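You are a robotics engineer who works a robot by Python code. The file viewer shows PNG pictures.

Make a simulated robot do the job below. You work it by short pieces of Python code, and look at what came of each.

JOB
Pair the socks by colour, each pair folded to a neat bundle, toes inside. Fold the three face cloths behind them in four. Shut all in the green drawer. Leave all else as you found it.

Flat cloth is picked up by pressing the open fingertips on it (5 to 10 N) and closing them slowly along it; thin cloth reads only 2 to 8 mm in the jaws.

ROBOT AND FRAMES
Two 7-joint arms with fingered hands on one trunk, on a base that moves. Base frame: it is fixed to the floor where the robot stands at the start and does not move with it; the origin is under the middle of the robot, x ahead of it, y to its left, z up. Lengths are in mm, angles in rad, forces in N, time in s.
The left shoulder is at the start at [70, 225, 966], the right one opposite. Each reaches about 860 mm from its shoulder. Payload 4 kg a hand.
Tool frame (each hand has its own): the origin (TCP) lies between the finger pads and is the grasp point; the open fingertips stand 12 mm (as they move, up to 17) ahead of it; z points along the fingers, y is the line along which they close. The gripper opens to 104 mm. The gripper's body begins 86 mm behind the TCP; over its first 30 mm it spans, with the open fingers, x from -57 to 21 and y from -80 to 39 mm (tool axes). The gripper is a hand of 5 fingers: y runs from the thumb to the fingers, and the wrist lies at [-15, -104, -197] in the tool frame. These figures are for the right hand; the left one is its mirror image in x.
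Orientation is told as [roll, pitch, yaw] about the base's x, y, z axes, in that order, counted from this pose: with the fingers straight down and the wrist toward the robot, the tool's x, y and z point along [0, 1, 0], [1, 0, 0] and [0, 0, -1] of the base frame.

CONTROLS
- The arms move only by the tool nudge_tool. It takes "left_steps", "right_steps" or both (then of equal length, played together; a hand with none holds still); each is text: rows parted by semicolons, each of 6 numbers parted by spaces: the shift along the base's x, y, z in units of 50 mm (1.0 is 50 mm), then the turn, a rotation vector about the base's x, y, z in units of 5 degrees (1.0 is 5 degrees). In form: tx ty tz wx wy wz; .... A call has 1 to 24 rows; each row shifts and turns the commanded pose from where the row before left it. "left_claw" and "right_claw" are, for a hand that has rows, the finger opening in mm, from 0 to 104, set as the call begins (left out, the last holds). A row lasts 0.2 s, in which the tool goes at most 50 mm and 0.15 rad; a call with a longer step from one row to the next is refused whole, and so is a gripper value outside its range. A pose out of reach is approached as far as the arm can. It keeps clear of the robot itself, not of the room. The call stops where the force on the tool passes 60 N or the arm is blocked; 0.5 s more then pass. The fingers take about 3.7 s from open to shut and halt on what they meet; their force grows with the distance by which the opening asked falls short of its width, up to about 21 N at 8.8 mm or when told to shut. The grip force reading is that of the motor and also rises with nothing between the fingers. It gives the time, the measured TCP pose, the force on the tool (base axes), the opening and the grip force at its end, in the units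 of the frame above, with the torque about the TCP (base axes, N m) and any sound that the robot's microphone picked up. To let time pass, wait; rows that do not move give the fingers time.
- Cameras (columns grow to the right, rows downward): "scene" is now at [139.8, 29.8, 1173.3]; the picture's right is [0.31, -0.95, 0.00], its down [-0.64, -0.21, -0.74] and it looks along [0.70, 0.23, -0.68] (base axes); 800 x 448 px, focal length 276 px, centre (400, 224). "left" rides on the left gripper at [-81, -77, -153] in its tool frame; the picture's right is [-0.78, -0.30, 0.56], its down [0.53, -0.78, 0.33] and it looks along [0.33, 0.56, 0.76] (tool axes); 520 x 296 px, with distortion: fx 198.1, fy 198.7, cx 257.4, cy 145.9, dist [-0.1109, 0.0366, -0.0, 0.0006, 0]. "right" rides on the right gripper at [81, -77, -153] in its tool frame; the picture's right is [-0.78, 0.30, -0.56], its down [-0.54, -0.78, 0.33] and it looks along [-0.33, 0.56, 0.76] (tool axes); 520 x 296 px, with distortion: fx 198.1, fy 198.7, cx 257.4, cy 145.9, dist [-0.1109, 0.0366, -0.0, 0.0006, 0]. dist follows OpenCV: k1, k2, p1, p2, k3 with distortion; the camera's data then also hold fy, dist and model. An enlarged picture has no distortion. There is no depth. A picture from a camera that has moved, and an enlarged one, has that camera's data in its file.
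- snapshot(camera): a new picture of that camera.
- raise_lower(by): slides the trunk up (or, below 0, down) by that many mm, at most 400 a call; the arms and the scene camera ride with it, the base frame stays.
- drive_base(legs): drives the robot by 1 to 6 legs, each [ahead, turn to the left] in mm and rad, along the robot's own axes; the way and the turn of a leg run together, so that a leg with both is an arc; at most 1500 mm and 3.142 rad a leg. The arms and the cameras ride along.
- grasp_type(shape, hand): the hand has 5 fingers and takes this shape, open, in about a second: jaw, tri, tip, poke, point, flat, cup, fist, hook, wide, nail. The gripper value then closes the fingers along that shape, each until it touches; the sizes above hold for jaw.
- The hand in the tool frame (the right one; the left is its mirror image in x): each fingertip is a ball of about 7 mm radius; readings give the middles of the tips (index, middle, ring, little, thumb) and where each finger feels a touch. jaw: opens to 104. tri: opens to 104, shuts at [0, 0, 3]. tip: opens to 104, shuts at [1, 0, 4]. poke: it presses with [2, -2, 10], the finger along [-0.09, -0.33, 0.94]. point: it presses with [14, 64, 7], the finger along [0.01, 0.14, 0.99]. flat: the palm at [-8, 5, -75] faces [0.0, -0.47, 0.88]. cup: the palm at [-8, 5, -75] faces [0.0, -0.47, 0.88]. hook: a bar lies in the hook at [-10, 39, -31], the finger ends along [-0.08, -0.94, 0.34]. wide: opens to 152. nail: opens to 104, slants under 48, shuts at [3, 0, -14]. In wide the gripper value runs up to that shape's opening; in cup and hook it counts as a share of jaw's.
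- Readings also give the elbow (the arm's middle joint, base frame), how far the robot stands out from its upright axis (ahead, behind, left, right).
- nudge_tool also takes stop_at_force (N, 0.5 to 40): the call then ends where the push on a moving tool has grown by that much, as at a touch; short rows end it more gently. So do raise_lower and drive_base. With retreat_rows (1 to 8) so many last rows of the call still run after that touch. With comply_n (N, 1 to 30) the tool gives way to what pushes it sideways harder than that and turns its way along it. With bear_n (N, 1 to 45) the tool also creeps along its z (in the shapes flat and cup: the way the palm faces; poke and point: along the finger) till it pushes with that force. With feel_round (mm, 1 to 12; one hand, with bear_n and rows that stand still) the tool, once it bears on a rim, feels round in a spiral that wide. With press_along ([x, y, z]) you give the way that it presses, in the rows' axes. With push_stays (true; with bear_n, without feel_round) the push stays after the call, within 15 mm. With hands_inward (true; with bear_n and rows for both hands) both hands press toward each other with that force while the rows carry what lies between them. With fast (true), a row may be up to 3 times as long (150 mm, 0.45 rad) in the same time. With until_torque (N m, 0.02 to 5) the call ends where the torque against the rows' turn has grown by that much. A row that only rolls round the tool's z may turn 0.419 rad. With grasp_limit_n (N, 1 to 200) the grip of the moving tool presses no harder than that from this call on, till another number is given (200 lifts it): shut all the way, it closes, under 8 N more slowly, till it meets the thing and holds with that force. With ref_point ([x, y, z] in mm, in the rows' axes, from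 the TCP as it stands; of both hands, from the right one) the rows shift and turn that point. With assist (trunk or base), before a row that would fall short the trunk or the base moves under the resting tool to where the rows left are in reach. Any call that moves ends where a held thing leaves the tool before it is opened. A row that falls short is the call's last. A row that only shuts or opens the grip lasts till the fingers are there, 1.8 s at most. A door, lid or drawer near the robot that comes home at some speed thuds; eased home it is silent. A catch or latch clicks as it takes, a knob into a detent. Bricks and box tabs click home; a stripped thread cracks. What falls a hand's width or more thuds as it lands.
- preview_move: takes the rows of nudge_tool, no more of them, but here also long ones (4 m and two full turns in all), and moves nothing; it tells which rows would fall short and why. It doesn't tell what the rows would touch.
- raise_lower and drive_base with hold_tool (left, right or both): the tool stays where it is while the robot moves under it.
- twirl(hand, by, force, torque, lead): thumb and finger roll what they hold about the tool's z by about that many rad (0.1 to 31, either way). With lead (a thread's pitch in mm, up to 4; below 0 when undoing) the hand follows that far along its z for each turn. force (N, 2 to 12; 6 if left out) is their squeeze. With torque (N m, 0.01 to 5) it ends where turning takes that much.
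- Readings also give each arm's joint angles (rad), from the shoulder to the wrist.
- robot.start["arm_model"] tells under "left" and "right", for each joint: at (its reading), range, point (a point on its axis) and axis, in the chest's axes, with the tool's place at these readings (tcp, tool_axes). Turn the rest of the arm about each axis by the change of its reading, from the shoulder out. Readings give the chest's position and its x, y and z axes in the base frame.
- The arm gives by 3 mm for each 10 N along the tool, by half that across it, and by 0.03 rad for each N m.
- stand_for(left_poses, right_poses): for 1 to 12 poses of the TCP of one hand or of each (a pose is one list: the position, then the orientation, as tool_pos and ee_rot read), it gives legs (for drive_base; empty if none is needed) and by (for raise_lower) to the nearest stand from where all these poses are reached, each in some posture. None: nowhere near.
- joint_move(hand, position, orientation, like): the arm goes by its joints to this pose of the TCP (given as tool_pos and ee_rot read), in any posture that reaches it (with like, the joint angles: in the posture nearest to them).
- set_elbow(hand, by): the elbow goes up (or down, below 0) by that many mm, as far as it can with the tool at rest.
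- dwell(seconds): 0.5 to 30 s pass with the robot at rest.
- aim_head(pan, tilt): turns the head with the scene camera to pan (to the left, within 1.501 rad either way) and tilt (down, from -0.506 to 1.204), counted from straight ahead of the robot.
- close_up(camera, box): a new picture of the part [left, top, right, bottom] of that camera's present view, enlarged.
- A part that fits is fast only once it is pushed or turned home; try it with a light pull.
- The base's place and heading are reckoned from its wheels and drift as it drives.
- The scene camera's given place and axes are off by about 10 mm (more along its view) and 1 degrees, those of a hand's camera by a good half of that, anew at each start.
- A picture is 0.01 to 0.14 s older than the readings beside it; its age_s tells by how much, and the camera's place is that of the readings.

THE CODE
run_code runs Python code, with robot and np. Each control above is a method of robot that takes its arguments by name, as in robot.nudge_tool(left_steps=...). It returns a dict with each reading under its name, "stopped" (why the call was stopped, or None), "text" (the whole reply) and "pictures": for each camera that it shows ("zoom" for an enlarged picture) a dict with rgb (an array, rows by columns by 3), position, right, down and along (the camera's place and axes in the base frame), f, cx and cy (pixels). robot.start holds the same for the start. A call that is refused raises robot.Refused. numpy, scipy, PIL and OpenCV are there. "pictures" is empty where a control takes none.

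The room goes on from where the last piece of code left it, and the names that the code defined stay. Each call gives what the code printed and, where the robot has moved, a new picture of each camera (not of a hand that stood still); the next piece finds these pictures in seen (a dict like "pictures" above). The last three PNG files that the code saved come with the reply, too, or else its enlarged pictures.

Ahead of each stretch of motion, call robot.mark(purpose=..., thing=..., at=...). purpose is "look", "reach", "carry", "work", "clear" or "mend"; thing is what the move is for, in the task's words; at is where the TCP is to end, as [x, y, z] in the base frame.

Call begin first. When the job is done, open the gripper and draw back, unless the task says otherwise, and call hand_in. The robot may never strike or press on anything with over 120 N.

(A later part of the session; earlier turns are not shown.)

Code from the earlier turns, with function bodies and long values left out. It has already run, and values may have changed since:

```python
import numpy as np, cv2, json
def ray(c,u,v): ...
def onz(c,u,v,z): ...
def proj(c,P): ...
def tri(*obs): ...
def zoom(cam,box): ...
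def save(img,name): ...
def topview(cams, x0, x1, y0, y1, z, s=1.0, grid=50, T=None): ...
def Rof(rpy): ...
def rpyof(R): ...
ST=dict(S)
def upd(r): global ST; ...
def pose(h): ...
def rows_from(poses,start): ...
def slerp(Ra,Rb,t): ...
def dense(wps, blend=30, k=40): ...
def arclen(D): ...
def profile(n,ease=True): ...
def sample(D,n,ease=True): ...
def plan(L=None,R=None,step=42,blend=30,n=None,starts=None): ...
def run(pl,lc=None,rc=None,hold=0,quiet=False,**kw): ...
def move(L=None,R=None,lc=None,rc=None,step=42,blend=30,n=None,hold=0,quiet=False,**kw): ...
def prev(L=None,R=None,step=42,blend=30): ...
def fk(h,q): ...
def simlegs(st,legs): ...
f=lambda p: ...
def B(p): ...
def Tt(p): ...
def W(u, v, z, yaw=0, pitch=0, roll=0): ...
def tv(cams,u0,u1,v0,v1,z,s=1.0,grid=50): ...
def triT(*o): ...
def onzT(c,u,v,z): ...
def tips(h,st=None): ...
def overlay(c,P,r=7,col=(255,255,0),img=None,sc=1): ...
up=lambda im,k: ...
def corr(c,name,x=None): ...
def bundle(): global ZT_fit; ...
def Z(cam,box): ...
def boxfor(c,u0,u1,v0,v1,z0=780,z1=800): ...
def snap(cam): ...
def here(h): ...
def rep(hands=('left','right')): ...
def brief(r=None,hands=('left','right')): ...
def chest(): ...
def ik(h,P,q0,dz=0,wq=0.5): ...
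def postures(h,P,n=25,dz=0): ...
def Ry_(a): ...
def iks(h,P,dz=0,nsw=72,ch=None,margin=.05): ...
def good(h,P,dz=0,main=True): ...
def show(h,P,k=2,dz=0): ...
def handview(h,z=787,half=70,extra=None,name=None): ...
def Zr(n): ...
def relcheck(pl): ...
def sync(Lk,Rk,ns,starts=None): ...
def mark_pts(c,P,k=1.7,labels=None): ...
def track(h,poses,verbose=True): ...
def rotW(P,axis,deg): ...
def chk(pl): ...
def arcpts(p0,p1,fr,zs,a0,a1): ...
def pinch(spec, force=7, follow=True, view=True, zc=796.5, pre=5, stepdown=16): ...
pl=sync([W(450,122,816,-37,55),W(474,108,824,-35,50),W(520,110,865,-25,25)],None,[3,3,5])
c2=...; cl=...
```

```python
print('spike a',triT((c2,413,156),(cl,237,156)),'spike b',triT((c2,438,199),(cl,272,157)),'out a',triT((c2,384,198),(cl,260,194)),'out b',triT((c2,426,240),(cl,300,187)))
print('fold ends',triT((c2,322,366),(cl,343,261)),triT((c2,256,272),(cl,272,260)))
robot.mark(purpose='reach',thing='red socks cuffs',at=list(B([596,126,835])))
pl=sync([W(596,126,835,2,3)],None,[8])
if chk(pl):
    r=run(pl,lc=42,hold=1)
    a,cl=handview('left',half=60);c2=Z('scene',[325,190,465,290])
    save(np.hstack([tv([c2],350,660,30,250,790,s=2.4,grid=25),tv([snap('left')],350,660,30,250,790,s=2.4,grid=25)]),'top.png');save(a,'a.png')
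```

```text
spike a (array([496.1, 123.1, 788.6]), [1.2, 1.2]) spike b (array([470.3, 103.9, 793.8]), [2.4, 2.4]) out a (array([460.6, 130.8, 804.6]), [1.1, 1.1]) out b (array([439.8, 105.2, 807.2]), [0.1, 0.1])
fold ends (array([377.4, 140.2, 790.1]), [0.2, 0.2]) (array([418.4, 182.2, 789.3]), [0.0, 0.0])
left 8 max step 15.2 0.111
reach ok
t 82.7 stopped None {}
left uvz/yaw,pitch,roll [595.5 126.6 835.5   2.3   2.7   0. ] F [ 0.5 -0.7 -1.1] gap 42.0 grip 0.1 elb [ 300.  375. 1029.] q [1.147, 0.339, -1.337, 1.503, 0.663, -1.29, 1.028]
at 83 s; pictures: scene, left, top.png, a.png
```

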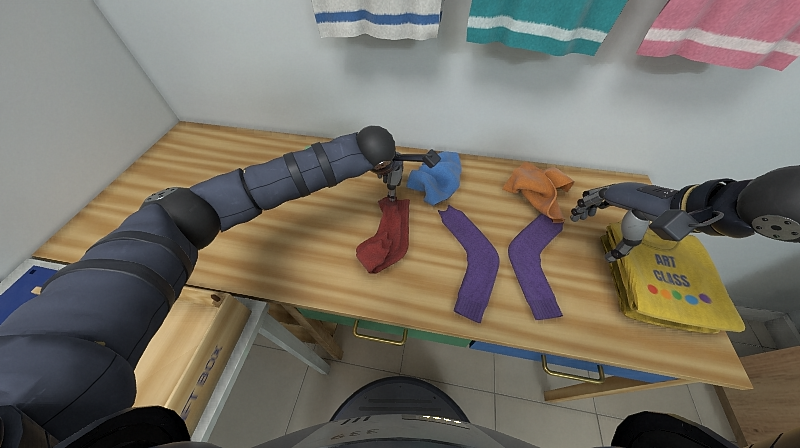

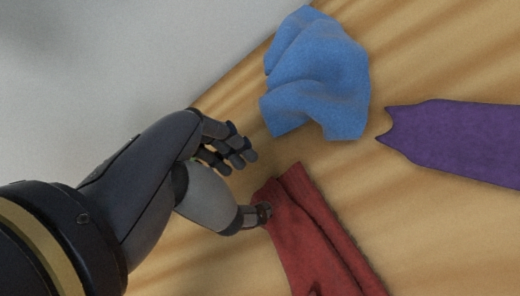

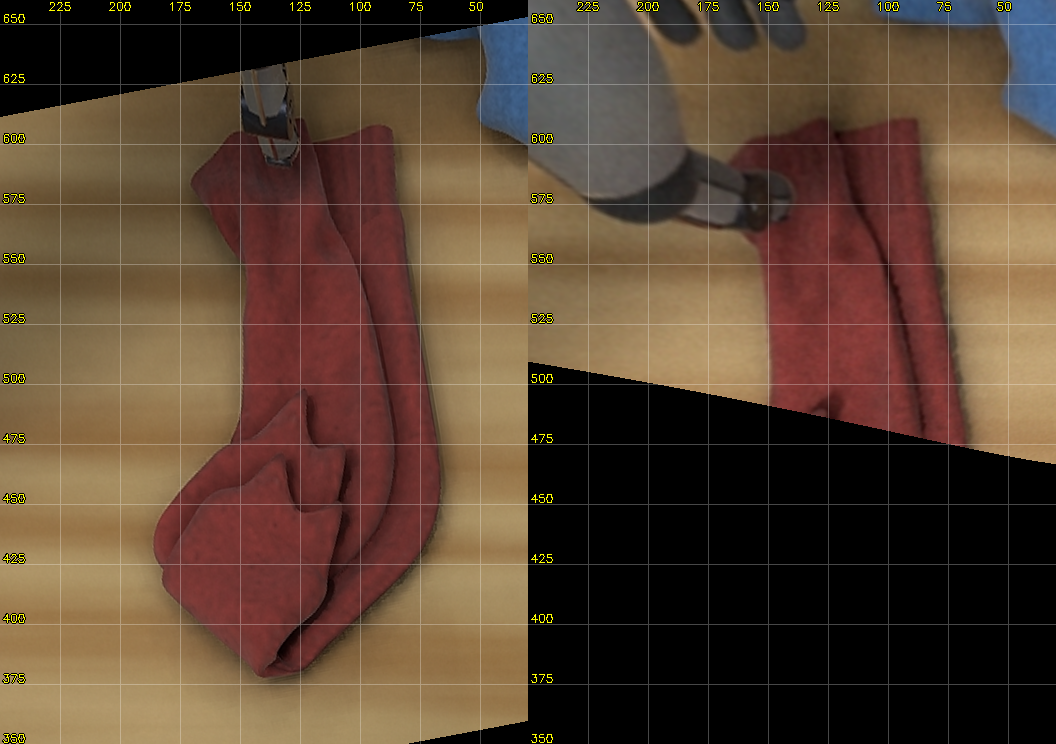

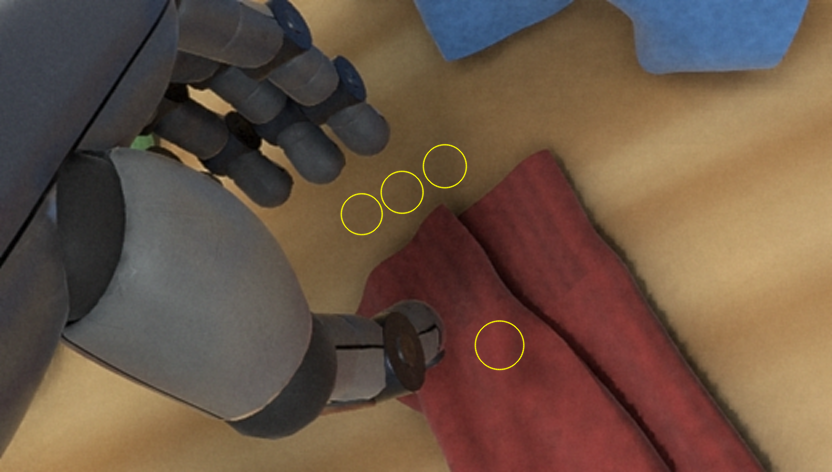

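```python
pinch({'left':dict(u=595,v=124,yaw=2,pitch=3,gap=42,on='thumb',z=799)})
```

```text
t 85.2 stopped None {'left_touch': [[-9.9, 28.8, 11.5], [7.9, 27.4, 12.6], None, None, None]}
left uvz/yaw,pitch,roll [595.  123.3 793.6   1.7   3.   -0.3] F [ 0.4 -0.1  6.7] gap 43.1 grip 0.1 elb [ 294.  368. 1013.] q [1.094, 0.319, -1.377, 1.438, 0.621, -1.203, 1.033]
t 87.5 stopped None {}
left uvz/yaw,pitch,roll [577.3 122.  794.9   1.7   3.   -0.3] F [ 2.5 -0.7  8.3] gap 0.0 grip 18.6 elb [ 288.  377. 1010.] q [1.079, 0.351, -1.377, 1.522, 0.6, -1.239, 1.072]
left [[-6.8, 4.5, 4.8], [11.9, 5.3, 5.9], [27.7, -0.8, 1.2], [42.7, 2.4, -12.1], [-0.3, -10.9, 4.0]] idx-thumb 16.7 mid-thumb 20.4
at 88 s; pictures: scene, left, a.png
```

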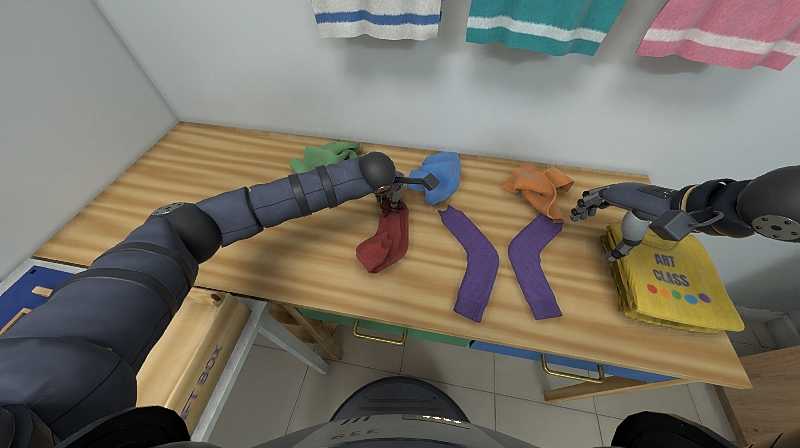

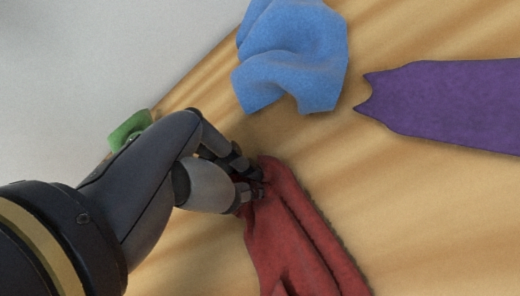

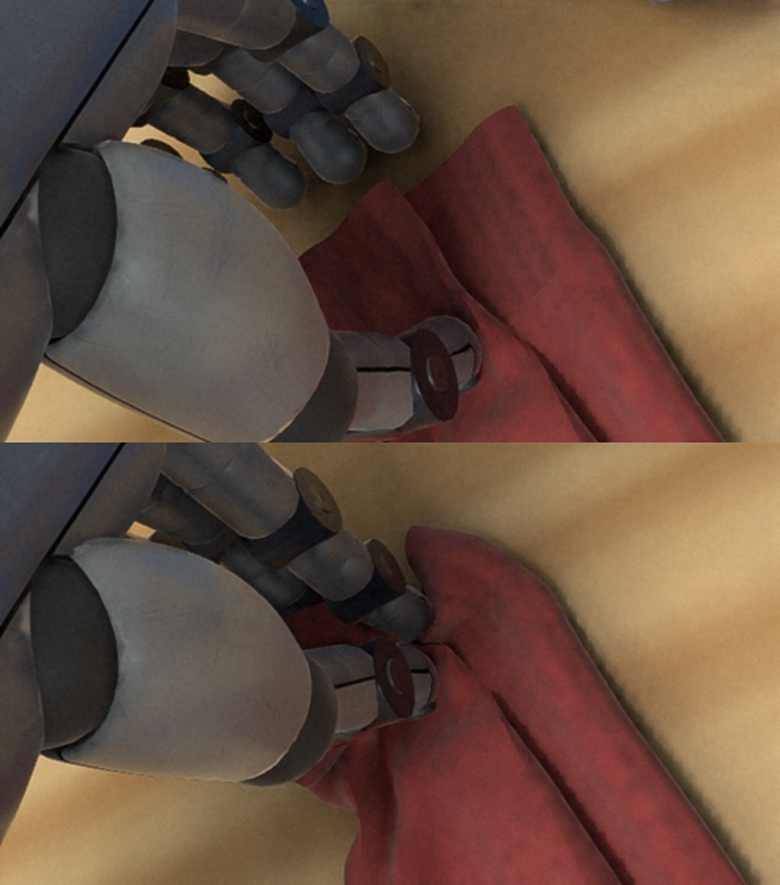

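```python
robot.mark(purpose='work',thing='red socks cuffs folded over',at=list(B([428,145,822])))
pl=sync([W(568,121,825,0,0),W(535,120,860,-7,-12),W(500,123,872,-14,-20)],None,[3,3,3])
if chk(pl):
    r=run(pl,hold=1);print(r['left_fingertips'])
    cl=Z('left',[190,130,420,296]);c2=Z('scene',[335,190,455,285]);cr=Z('right',[0,0,170,96])
```

```text
left 9 max step 18.0 0.094
reach ok
t 90.3 stopped None {}
left uvz/yaw,pitch,roll [497.9 123.2 865.9 -13.8 -19.8   0.4] F [-1.5 -0.6  0.4] gap 0.0 grip 21.3 elb [ 219.  461. 1010.] q [0.991, 0.675, -1.414, 2.128, 0.192, -1.126, 1.175]
[[-9.8, 4.6, 5.4], [12.4, 6.5, 6.8], [27.7, -0.8, 1.2], [42.2, 0.6, -11.8], [1.3, -4.0, 3.3]]
at 90 s; pictures: scene, left, 168_zoom.png, 169_zoom.png, 170_zoom.png
```

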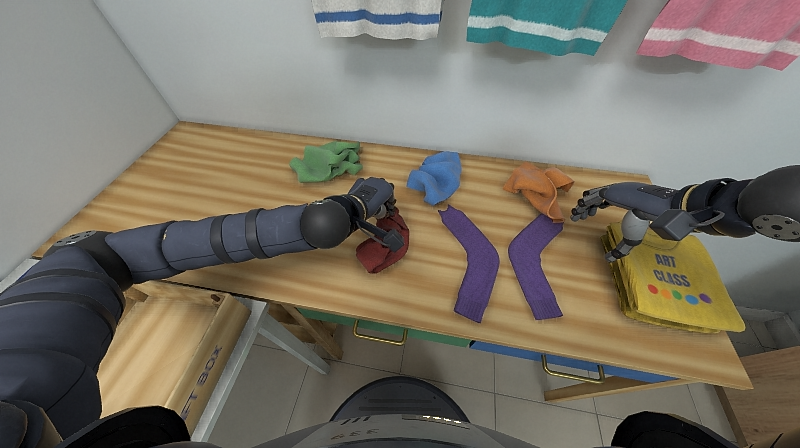

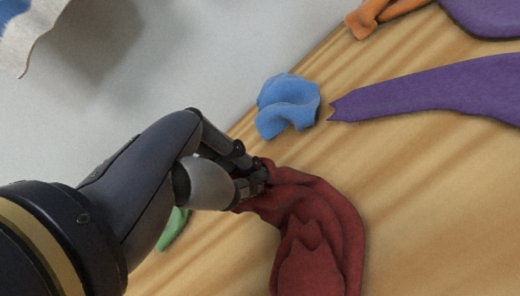

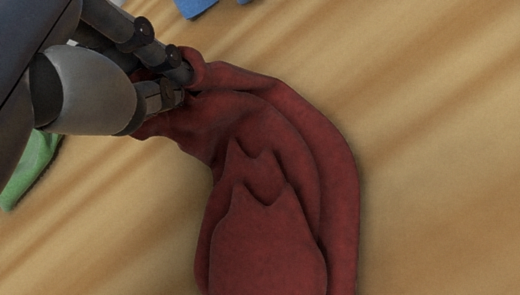

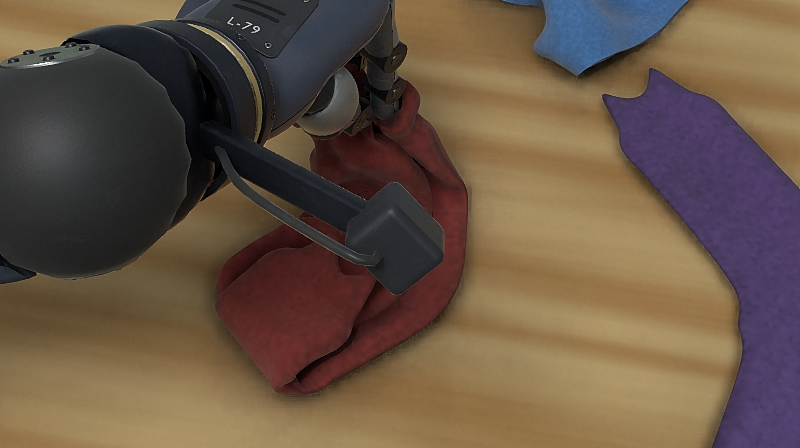

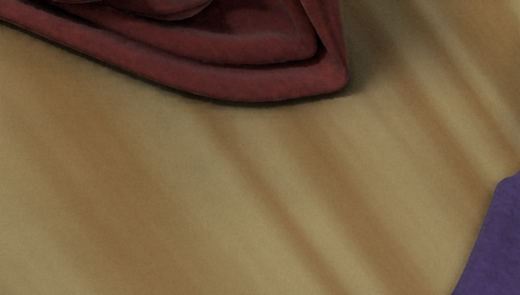

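```python
pl=sync([W(462,131,858,-22,-28),W(428,145,826,-28,-35)],None,[3,5])
track('left',pl['left'][1::3])
if chk(pl):
    r=run(pl,hold=1);print(r['left_fingertips'])
    cl=Z('left',[190,110,420,280]);c2=Z('scene',[335,200,455,285]);cr=Z('right',[0,0,170,96])
```

```text
[475. 128. 862.] [ 0.94  0.78 -1.45  2.2   0.04 -0.97  1.21] dq 0.16 mg 1.0 elb [ 271.  444. -145.]
[444. 138. 844.] [ 0.78  0.92 -1.45  2.23 -0.26 -0.73  1.31] dq 0.29 mg 1.0 elb [ 223.  475. -152.]
[428. 145. 826.] [ 0.67  0.97 -1.43  2.21 -0.49 -0.6   1.44] dq 0.23 mg 1.0 elb [ 198.  486. -157.]
left 8 max step 15.9 0.088
reach ok
t 92.2 stopped None {}
left uvz/yaw,pitch,roll [427.5 145.6 825.9 -28.1 -34.8  -0.1] F [-0.8 -1.7 -0.5] gap 0.0 grip 21.0 elb [102. 512. 994.] q [0.623, 0.969, -1.379, 2.204, -0.456, -0.583, 1.393]
[[-9.8, 4.6, 5.4], [12.4, 6.5, 6.8], [27.7, -0.8, 1.2], [42.2, 0.6, -11.8], [0.4, -4.3, 3.1]]
at 92 s; pictures: scene, left, 174_zoom.png, 175_zoom.png, 176_zoom.png
```

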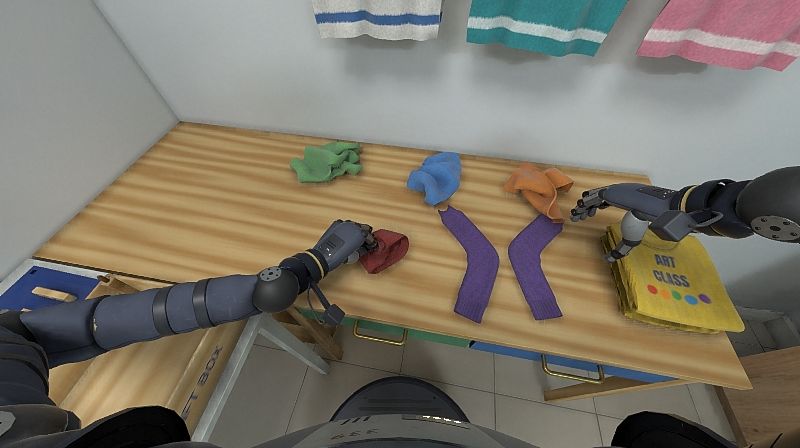

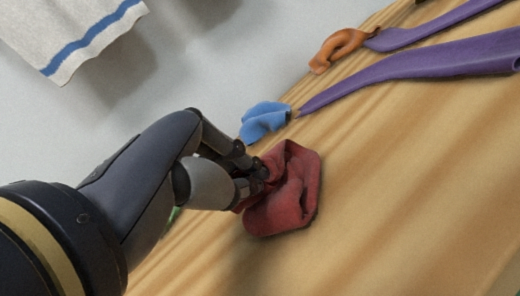

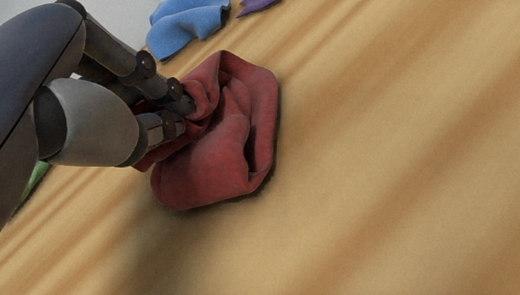

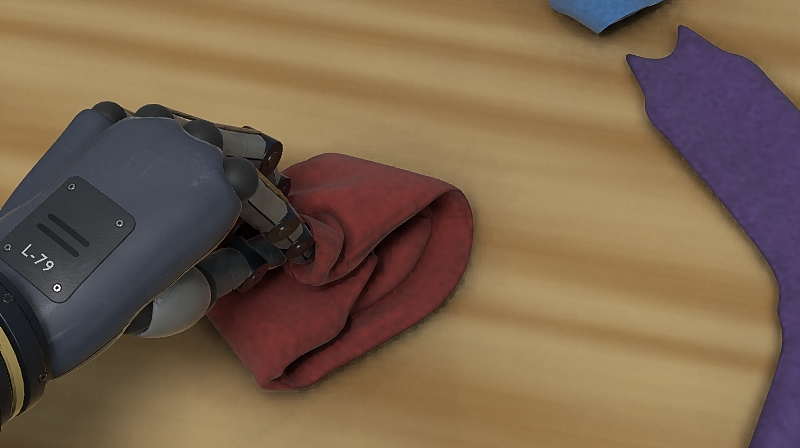

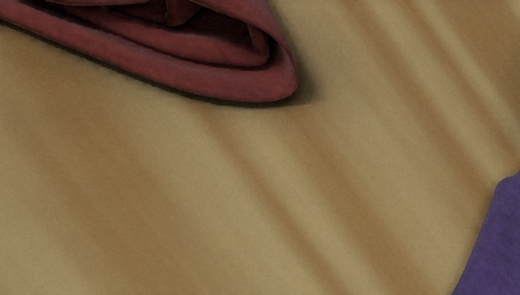

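```python
r=run(sync([W(415,136,824,-24,-35)],None,[3]),quiet=True)
robot.mark(purpose='clear',thing='red socks cuffs',at=list(B([390,170,890])))
pl=sync([W(411,138,829,-24,-35),W(388,149,836,-24,-32),W(385,185,885,-30,-10)],None,[3,3,5])
if chk(pl):
    r=run(pl,lc=20,hold=2)
    cl=Z('left',[190,100,420,270]);c2=Z('scene',[335,210,445,285]);cr=Z('right',[0,0,170,96])
```

```text
left 11 max step 16.7 0.112
reach ok
t 95.9 stopped None {}
left uvz/yaw,pitch,roll [385.  185.3 884.4 -29.9 -10.2   0.1] F [ 0.7 -1.4  0.2] gap 19.6 grip 0.1 elb [ 128.  541. 1086.] q [1.133, 1.096, -1.496, 2.419, 0.611, -0.887, 0.857]
at 96 s; pictures: scene, left, 181_zoom.png, 182_zoom.png, 183_zoom.png
```

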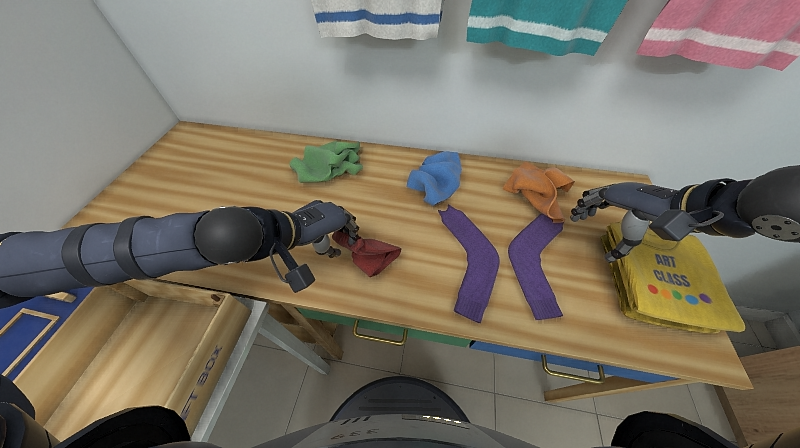

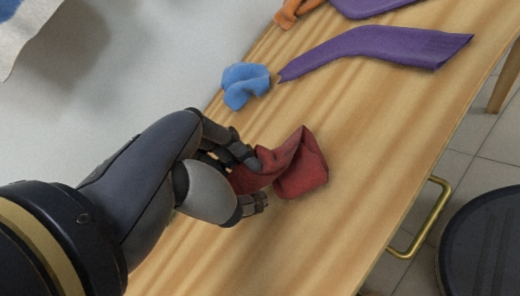

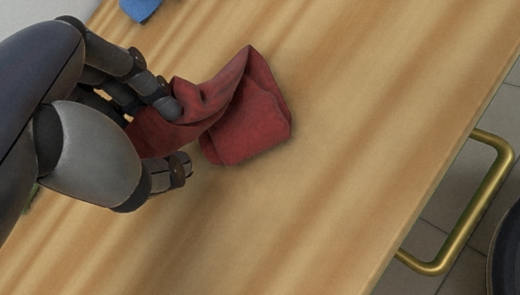

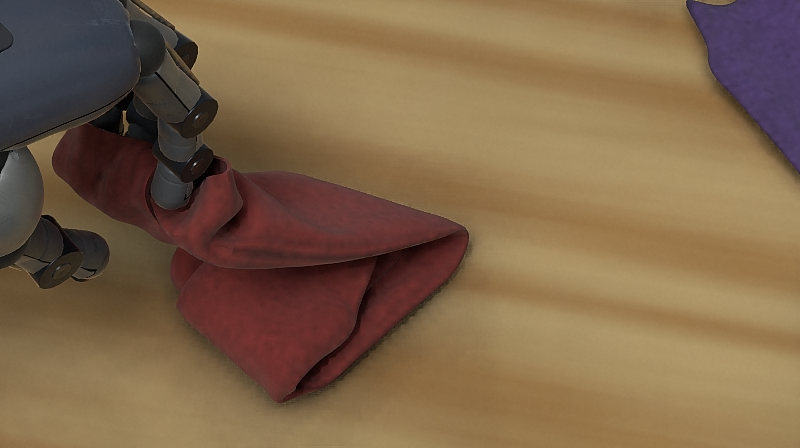

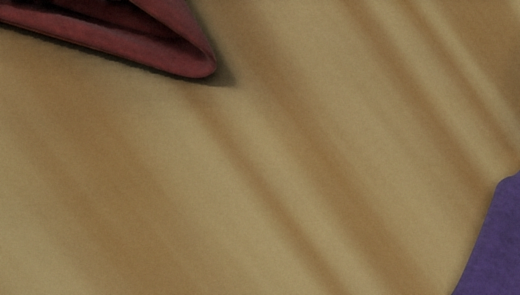

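```python
print(ST['left_fingertips'],ST.get('left_touch'))
cl=Z('left',[205,125,305,205]);c2=Z('scene',[320,220,385,265]);c3=Z('scene',[335,220,420,285])
```

```text
[[-6.6, 16.5, 4.1], [11.8, 17.1, 3.8], [28.2, 18.5, 0.0], [42.0, 19.6, -12.3], [-0.5, -18.0, 2.8]] [[-9.9, 28.8, 11.5], [7.9, 27.4, 12.6], None, None, None]
at 96 s; pictures: 185_zoom.png, 186_zoom.png, 187_zoom.png
```

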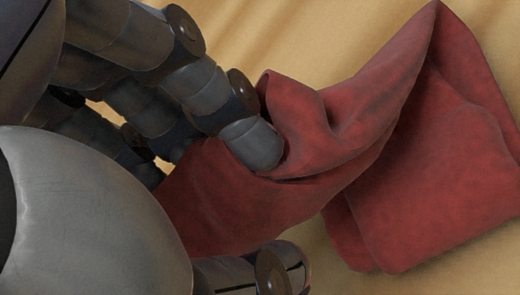

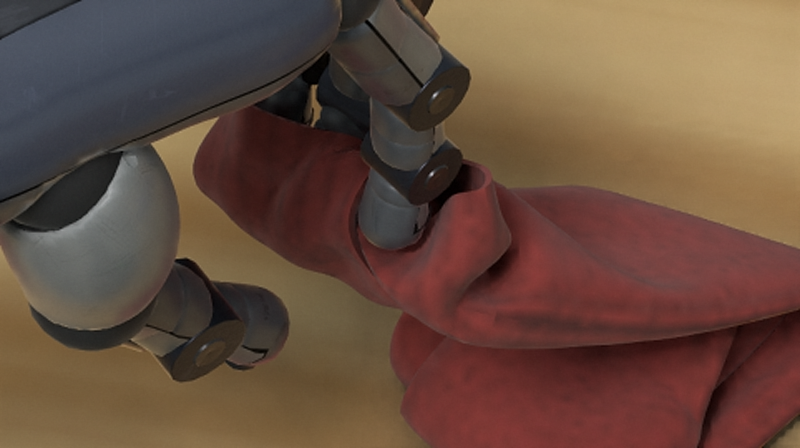

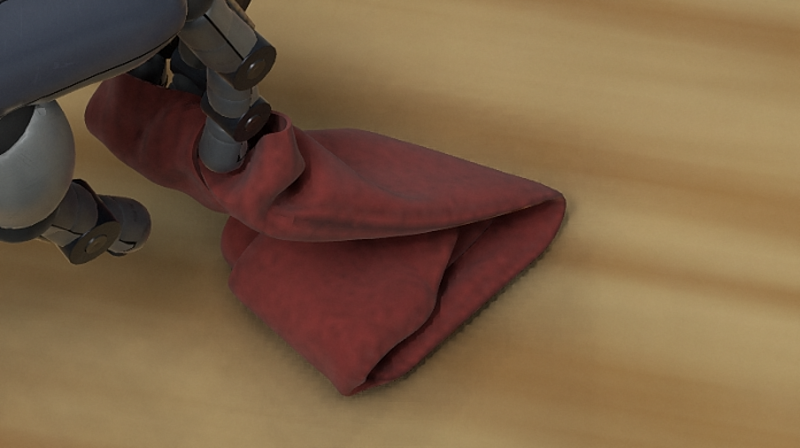

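```python
cl=Z('left',[215,100,375,230])
save(np.hstack([tv([c3],340,520,60,240,790,s=3,grid=25),tv([cl],340,520,60,240,790,s=3,grid=25)]),'top.png');save(up(cl['rgb'],1.6),'a.png')
print(Tt(tips('left')).round())
```

```text
[[396. 171. 883.]
 [406. 187. 884.]
 [415. 201. 888.]
 [421. 213. 900.]
 [370. 193. 878.]]
at 96 s; pictures: top.png, a.png
```

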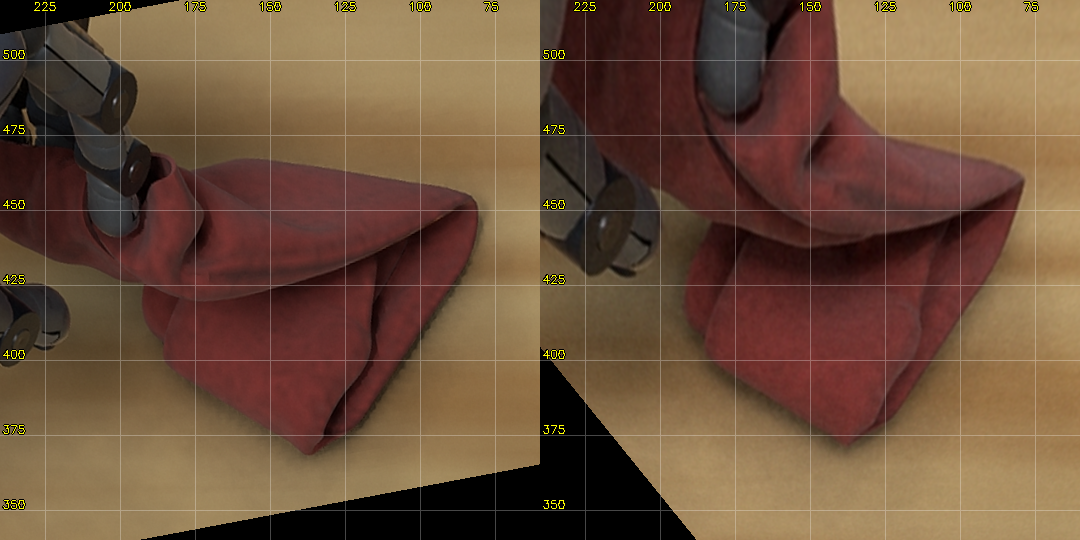

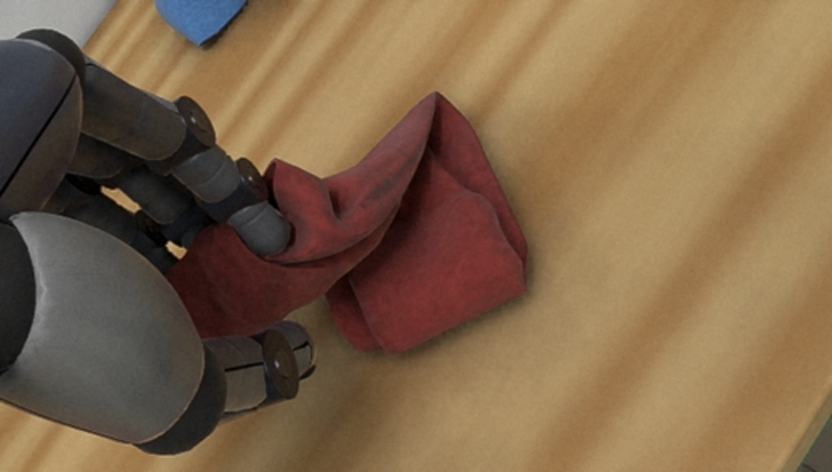

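```python
robot.mark(purpose='mend',thing='red socks cuffs',at=list(B([381,164,814])))
pl=sync([W(383,168,850,-30,-28),W(381,164,814,-30,-40)],[W(445,-30,915,50,-8),W(433,126,850,62,-10)],[7,7])
track('left',pl['left'][1::4])
if chk(pl):
    r=run(pl,rc=4,hold=1)
    cl=Z('left',[190,100,420,270]);c2=Z('scene',[335,210,445,285]);a,cr=handview('right',z=815,half=60);save(np.vstack([a,up(cl['rgb'],1.6)]),'a.png')
```

```text
[385. 182. 880.] [ 1.15  1.11 -1.57  2.43  0.49 -0.83  0.93] dq 0.12 mg 1.0 elb [221. 512. -67.]
[383. 170. 856.] [ 0.9   1.14 -1.57  2.4  -0.1  -0.66  1.23] dq 0.59 mg 1.0 elb [193. 516. -98.]
[382. 165. 831.] [ 0.53  1.12 -1.36  2.31 -0.59 -0.53  1.48] dq 0.49 mg 1.0 elb [ 155.  513. -138.]
[381. 164. 814.] [ 0.29  1.07 -1.18  2.23 -0.92 -0.44  1.68] dq 0.34 mg 1.0 elb [ 127.  506. -165.]
left 14 max step 7.3 0.059
right 14 max step 44.2 0.088
reach ok
t 99.2 stopped None {}
left uvz/yaw,pitch,roll [380.5 164.2 813.7 -30.2 -39.8  -0.2] F [-0.4 -0.6  1.1] gap 19.6 grip 0.0 elb [ 29. 517. 987.] q [0.241, 1.063, -1.126, 2.227, -0.899, -0.415, 1.642]
right uvz/yaw,pitch,roll [433.1 126.1 850.3  61.9 -10.1  -0.3] F [ 0.1 -1.5 -0.1] gap 3.4 grip 0.1 elb [ 395. -313. 1028.] q [1.112, 0.539, -1.511, 2.054, 0.604, -0.942, 0.768]
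at 99 s; pictures: scene, right, left, a.png
```

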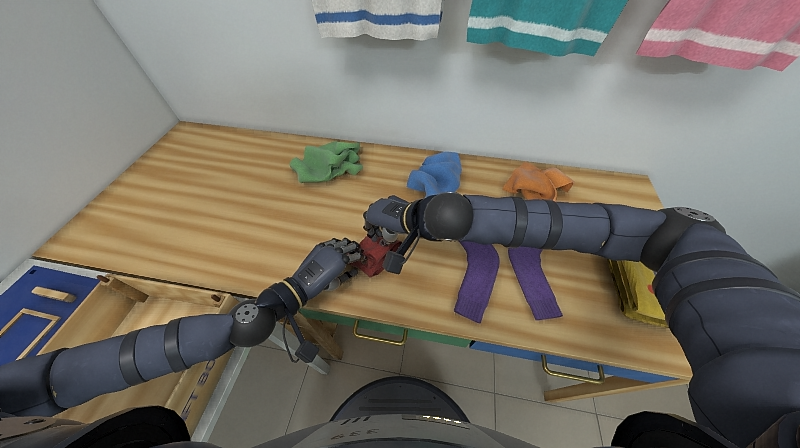

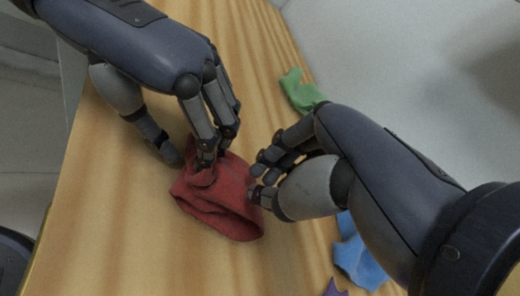

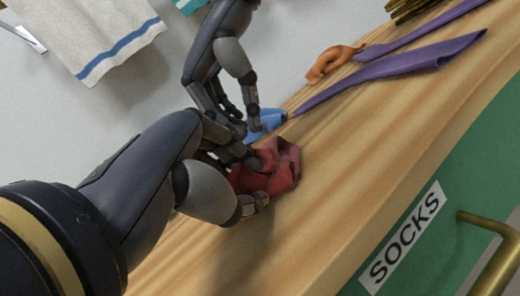

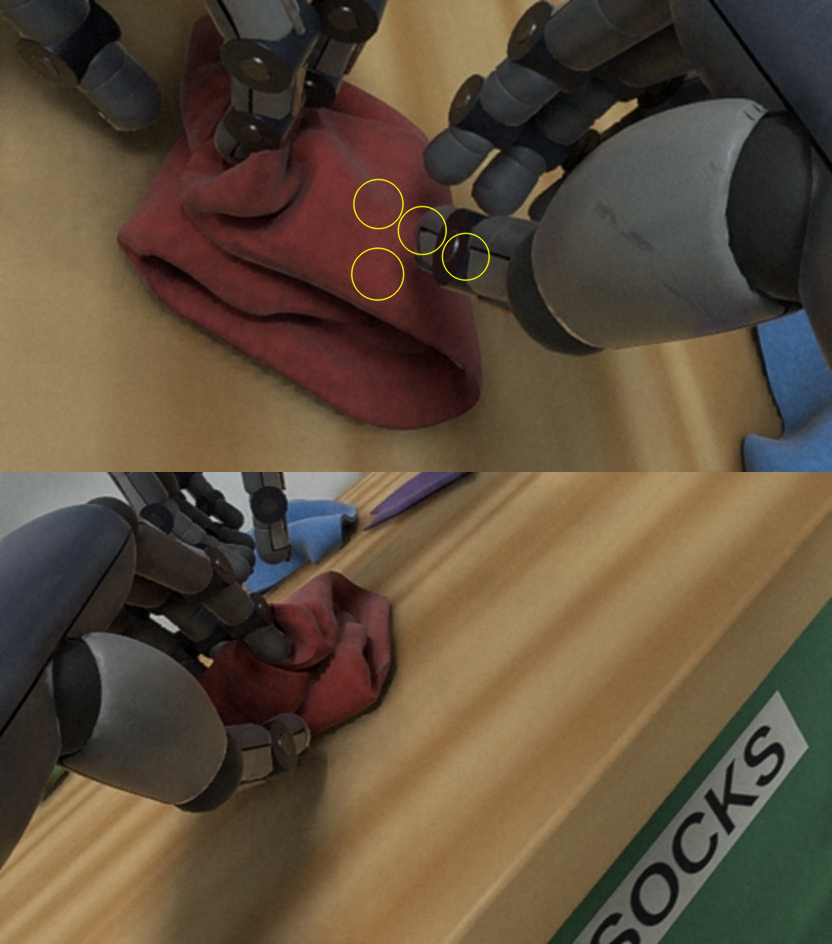

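```python
robot.mark(purpose='mend',thing='red socks held down',at=list(B([429,130,802])))
move(R=[W(429,130,812,62,-5)],step=14,quiet=True)
r=upd(robot.nudge_tool(right_steps=Zr(7),bear_n=5,push_stays=True));brief(r,['right'])
pl=sync([W(374,168,830,-30,-45),W(352,181,852,-30,-42)],None,[3,4])
if chk(pl):
    r=run(pl,hold=2);brief(r);print(r['left_fingertips'])
    cr=Z('right',[160,90,360,250]);cl=Z('left',[190,100,400,250]);save(up(np.vstack([cr['rgb'],cl['rgb']]),1.6),'a.png')
```

```text
t 102.5 stopped None {}
right uvz/yaw,pitch,roll [429.6 130.6 806.2  61.8  -5.3   0.3] F [-0.1 -2.   2.7] gap 3.2 grip 0.0 elb [ 397. -295. 1016.] q [1.094, 0.482, -1.573, 1.953, 0.621, -0.93, 0.754]
left 7 max step 11.2 0.044
reach ok
t 104.9 stopped None {}
left uvz/yaw,pitch,roll [351.7 180.6 852.  -29.6 -42.2  -0.4] F [ 0.1 -0.5 -1.8] gap 19.6 grip 0.0 elb [   2.  536. 1025.] q [0.134, 1.206, -1.045, 2.365, -1.044, -0.449, 1.798]
t 104.9 stopped None {}
left uvz/yaw,pitch,roll [351.7 180.6 852.  -29.6 -42.2  -0.4] F [ 0.1 -0.5 -1.8] gap 19.6 grip 0.0 elb [   2.  536. 1025.] q [0.134, 1.206, -1.045, 2.365, -1.044, -0.449, 1.798]
right uvz/yaw,pitch,roll [429.5 131.1 801.7  61.9  -5.4   0.3] F [ 0.2 -1.5  3.6] gap 4.6 grip 3.6 elb [ 395. -293. 1014.] q [1.082, 0.478, -1.576, 1.943, 0.606, -0.92, 0.754]
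[[-6.6, 16.5, 4.1], [11.8, 17.1, 3.8], [28.2, 18.5, 0.0], [42.0, 19.6, -12.3], [-0.5, -18.0, 2.8]]
at 105 s; pictures: scene, right, left, a.png
```

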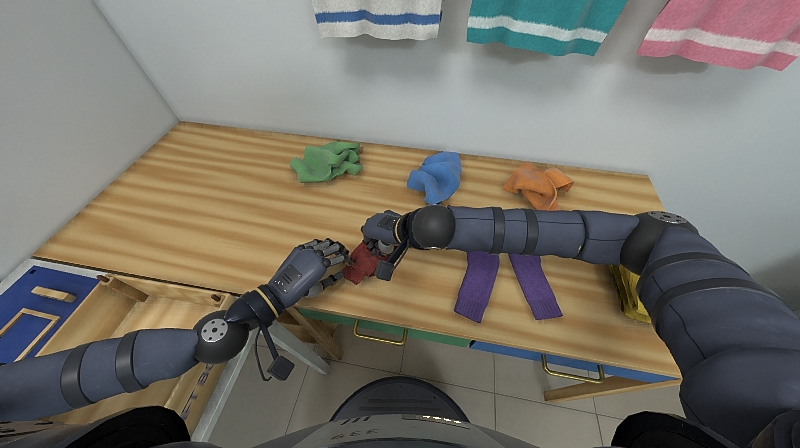

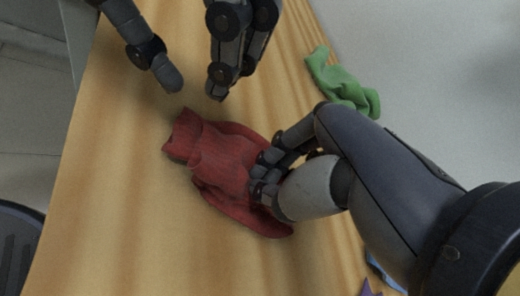

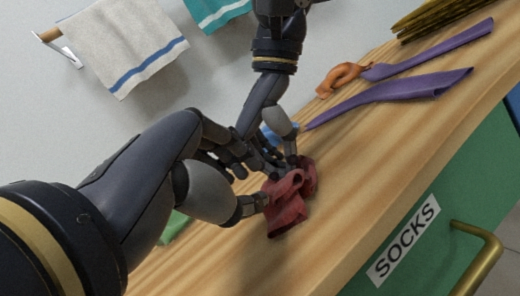

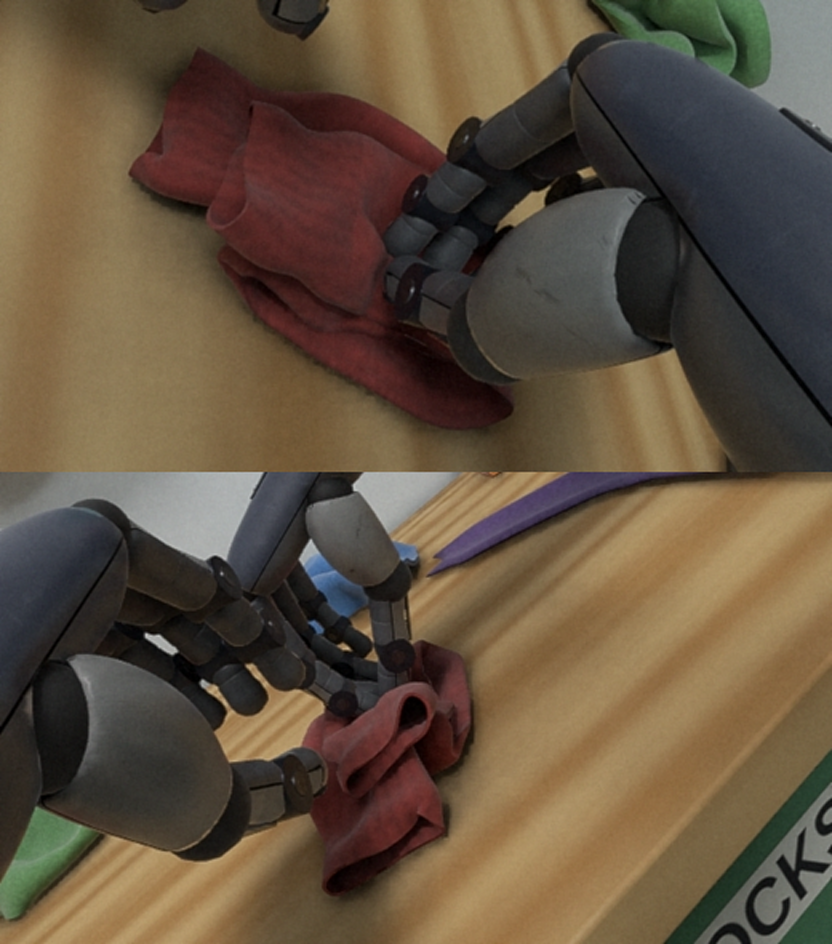

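```python
robot.mark(purpose='clear',thing='red bundle',at=list(B([470,-60,900])))
pl=sync(None,[W(429.5,129,835,62,-5),W(445,70,880,62,-5),W(480,-70,900,62,-5)],[3,3,6])
if chk(pl):
    r=run(pl,hold=1)
    c2=Z('scene',[330,215,440,295]);cl=Z('left',[220,120,380,260]);cr=Z('right',[90,20,330,160])
    save(tv([c2],320,520,50,250,795,s=3,grid=25),'top.png');save(np.vstack([c2['rgb'],cv2.resize(cl['rgb'],(800,454)),cv2.resize(cr['rgb'],(800,454))]),'a.png')
```

```text
right 12 max step 32.0 0.004
reach ok
t 106.4 stopped stopped in row 5 (right hand): the held thing left the tool; the commanded pose is now the measured one {}
right uvz/yaw,pitch,roll [434.5 110.4 854.4  61.9  -5.    0. ] F [ 0.7 -0.6 -0.8] gap 3.4 grip 0.0 elb [ 401. -313. 1044.] q [1.173, 0.55, -1.518, 2.049, 0.74, -0.995, 0.723]
at 106 s; pictures: scene, right, top.png, a.png
```

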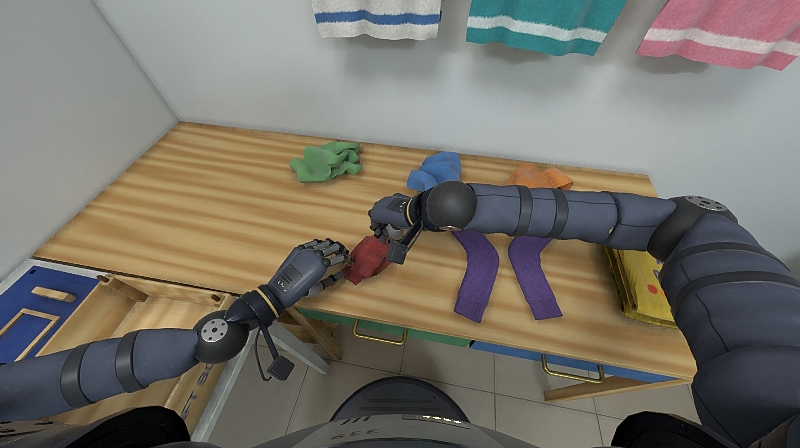

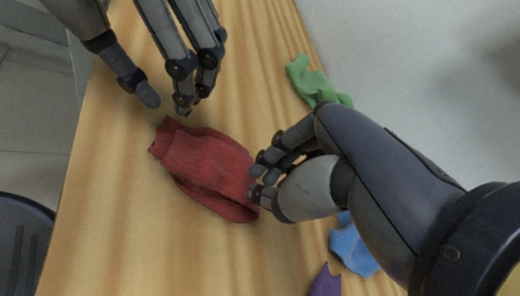

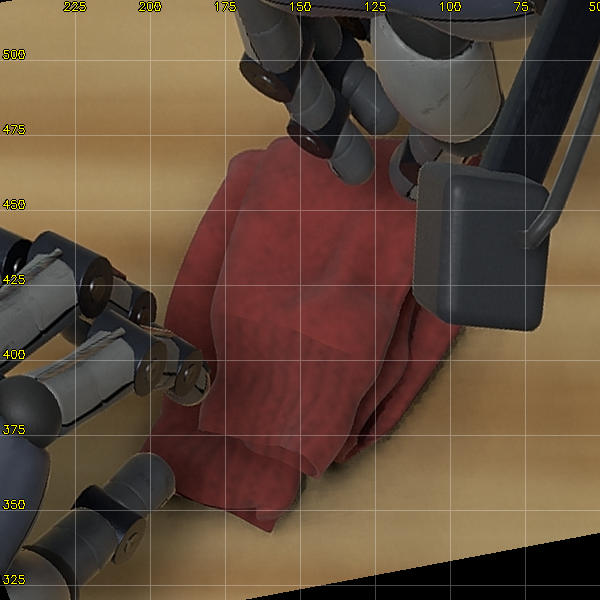

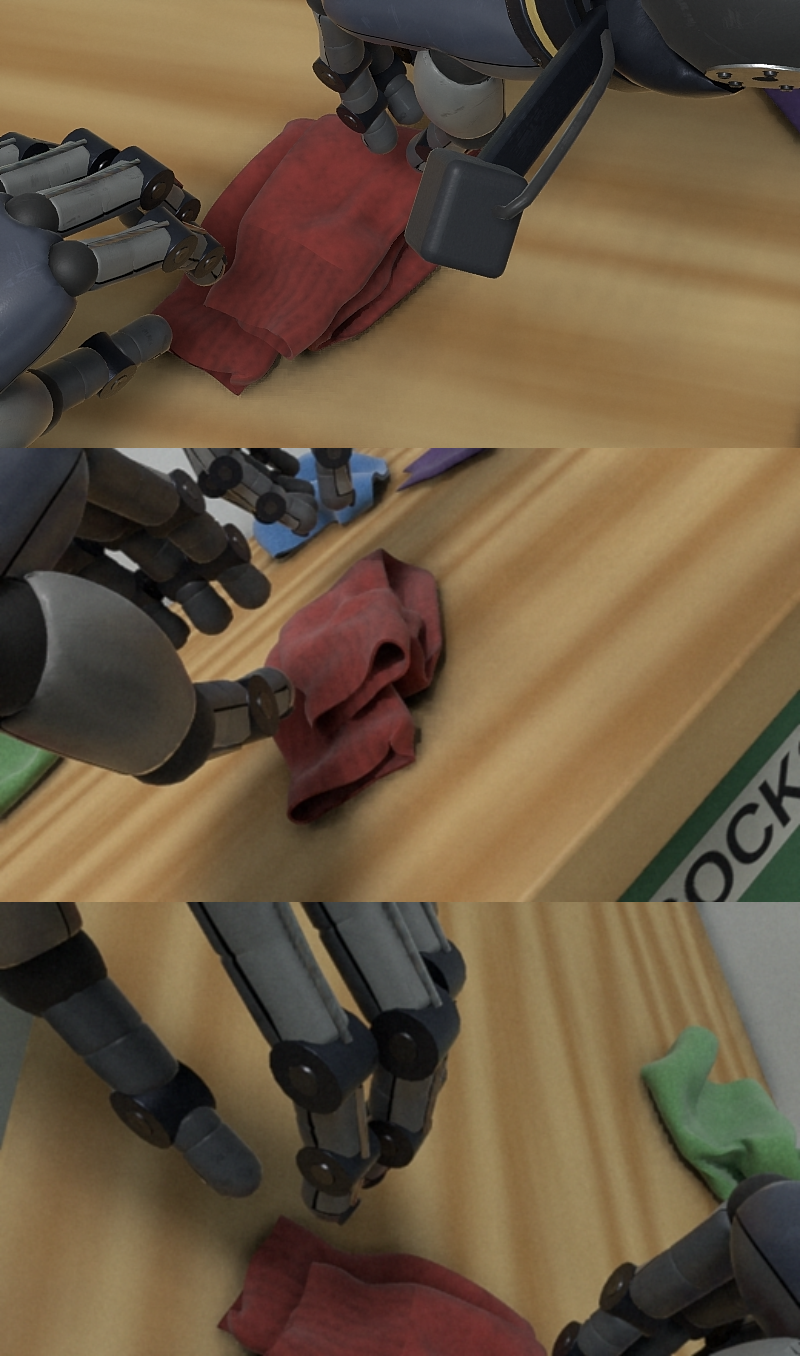

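```python
robot.mark(purpose='reach',thing='red bundle',at=list(B([415,146,865])))
pl=sync([W(380,168,872,-28,-22),W(413,147,865,-25,0)],[W(480,-20,895,65,-3),W(540,-200,900,70,0)],[5,6])
if chk(pl):
    r=run(pl,lc=104,rc=40)
    r=upd(robot.grasp_type(shape='wide',hand='left'));brief(r,['left']);print(r['left_fingertips'])
    c2=Z('scene',[330,215,440,295]);a,cl=handview('left',half=80);save(a,'a.png')
    save(tv([snap('left')],320,520,50,250,795,s=3,grid=25),'top.png')
```

```text
left 11 max step 9.6 0.093
right 11 max step 41.6 0.022
reach ok
t 109.0 stopped None {}
left uvz/yaw,pitch,roll [413.  147.1 864.9 -25.1   0.    0. ] F [-2.9 -1.2  0.6] gap 99.0 grip 0.1 elb [ 203.  490. 1040.] q [1.065, 0.791, -1.361, 2.253, 0.724, -1.218, 0.853]
right uvz/yaw,pitch,roll [ 539.9 -200.   900.5   70.1    0.    -0.1] F [ 0.  -0.4 -0.7] gap 38.8 grip 0.0 elb [ 274. -494. 1125.] q [1.272, 1.272, -1.391, 1.824, 1.82, -0.935, -0.628]
t 109.9 stopped None {}
left uvz/yaw,pitch,roll [413.1 146.9 865.  -25.1   0.    0. ] F [-2.8 -1.2  0.7] gap 151.6 grip 0.0 elb [ 203.  490. 1040.] q [1.063, 0.792, -1.361, 2.253, 0.724, -1.216, 0.853]
[[-6.1, 81.2, -14.7], [10.3, 80.5, -12.0], [28.2, 78.1, -12.6], [44.4, 71.3, -31.6], [-0.8, -82.4, -14.0]]
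at 110 s; pictures: scene, right, left, a.png, top.png
```

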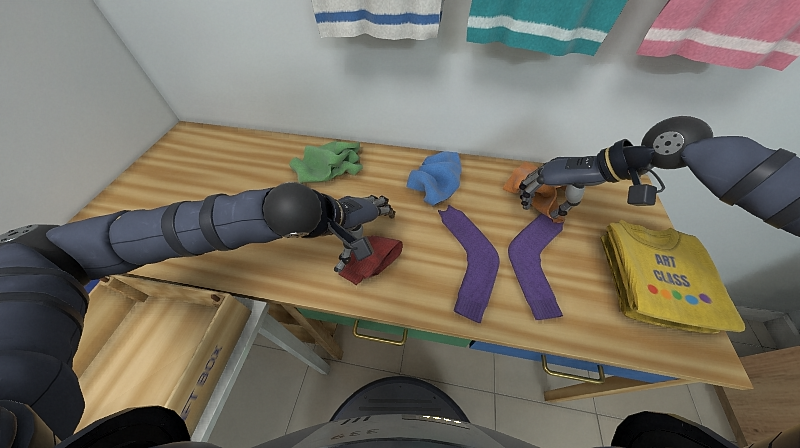

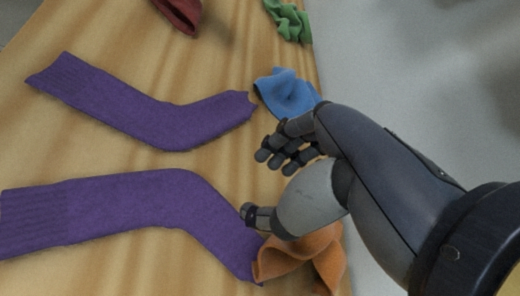

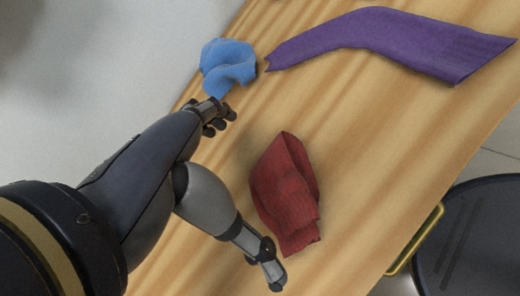

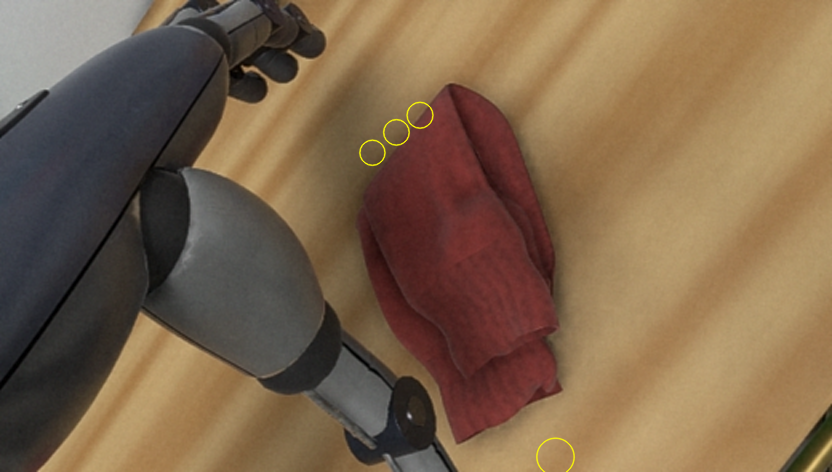

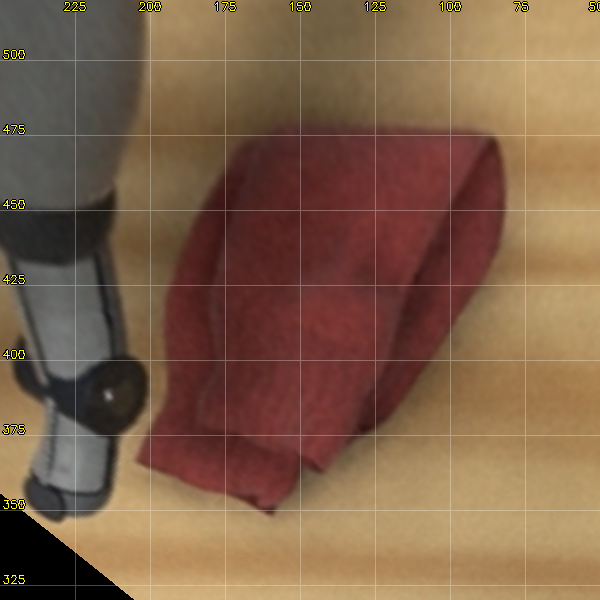

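```python
robot.mark(purpose='reach',thing='red bundle',at=list(B([412,152,779])))
r=run(sync([W(412,152,815,-20),W(412,152,779.5,-20)],None,[3,5]),hold=1)
a,cl=handview('left',half=80)
zs=[783,787,790,792.5,794,794.5,794.5,794.5,794.5,794.5,794.5,794.5]
r=run({'left':[W(412,152,z,-20) for z in zs]},lc=80);print(r['left_fingertips'])
b,cl2=handview('left',half=80);save(np.vstack([up(cl['rgb'],1.5),up(cl2['rgb'],1.5)]),'a.png')
c2=Z('scene',[320,215,440,295])
```

```text
t 111.8 stopped None {}
left uvz/yaw,pitch,roll [412.2 152.2 779.5 -20.    0.    0. ] F [ 0.7 -0.2 -0.1] gap 152.0 grip 0.0 elb [ 184.  481. 1000.] q [0.894, 0.77, -1.445, 2.142, 0.461, -1.115, 0.956]
t 114.7 stopped None {}
left uvz/yaw,pitch,roll [411.6 152.2 794.8 -20.    0.    0. ] F [ 0.2 -0.4  0.2] gap 50.9 grip 0.4 elb [ 187.  482. 1006.] q [0.916, 0.777, -1.429, 2.173, 0.496, -1.148, 0.953]
[[-6.3, 31.2, 4.3], [11.0, 33.3, 4.6], [27.0, 26.8, 0.1], [41.6, 27.8, -12.0], [0.2, -35.6, 2.9]]
at 115 s; pictures: scene, left, a.png
```

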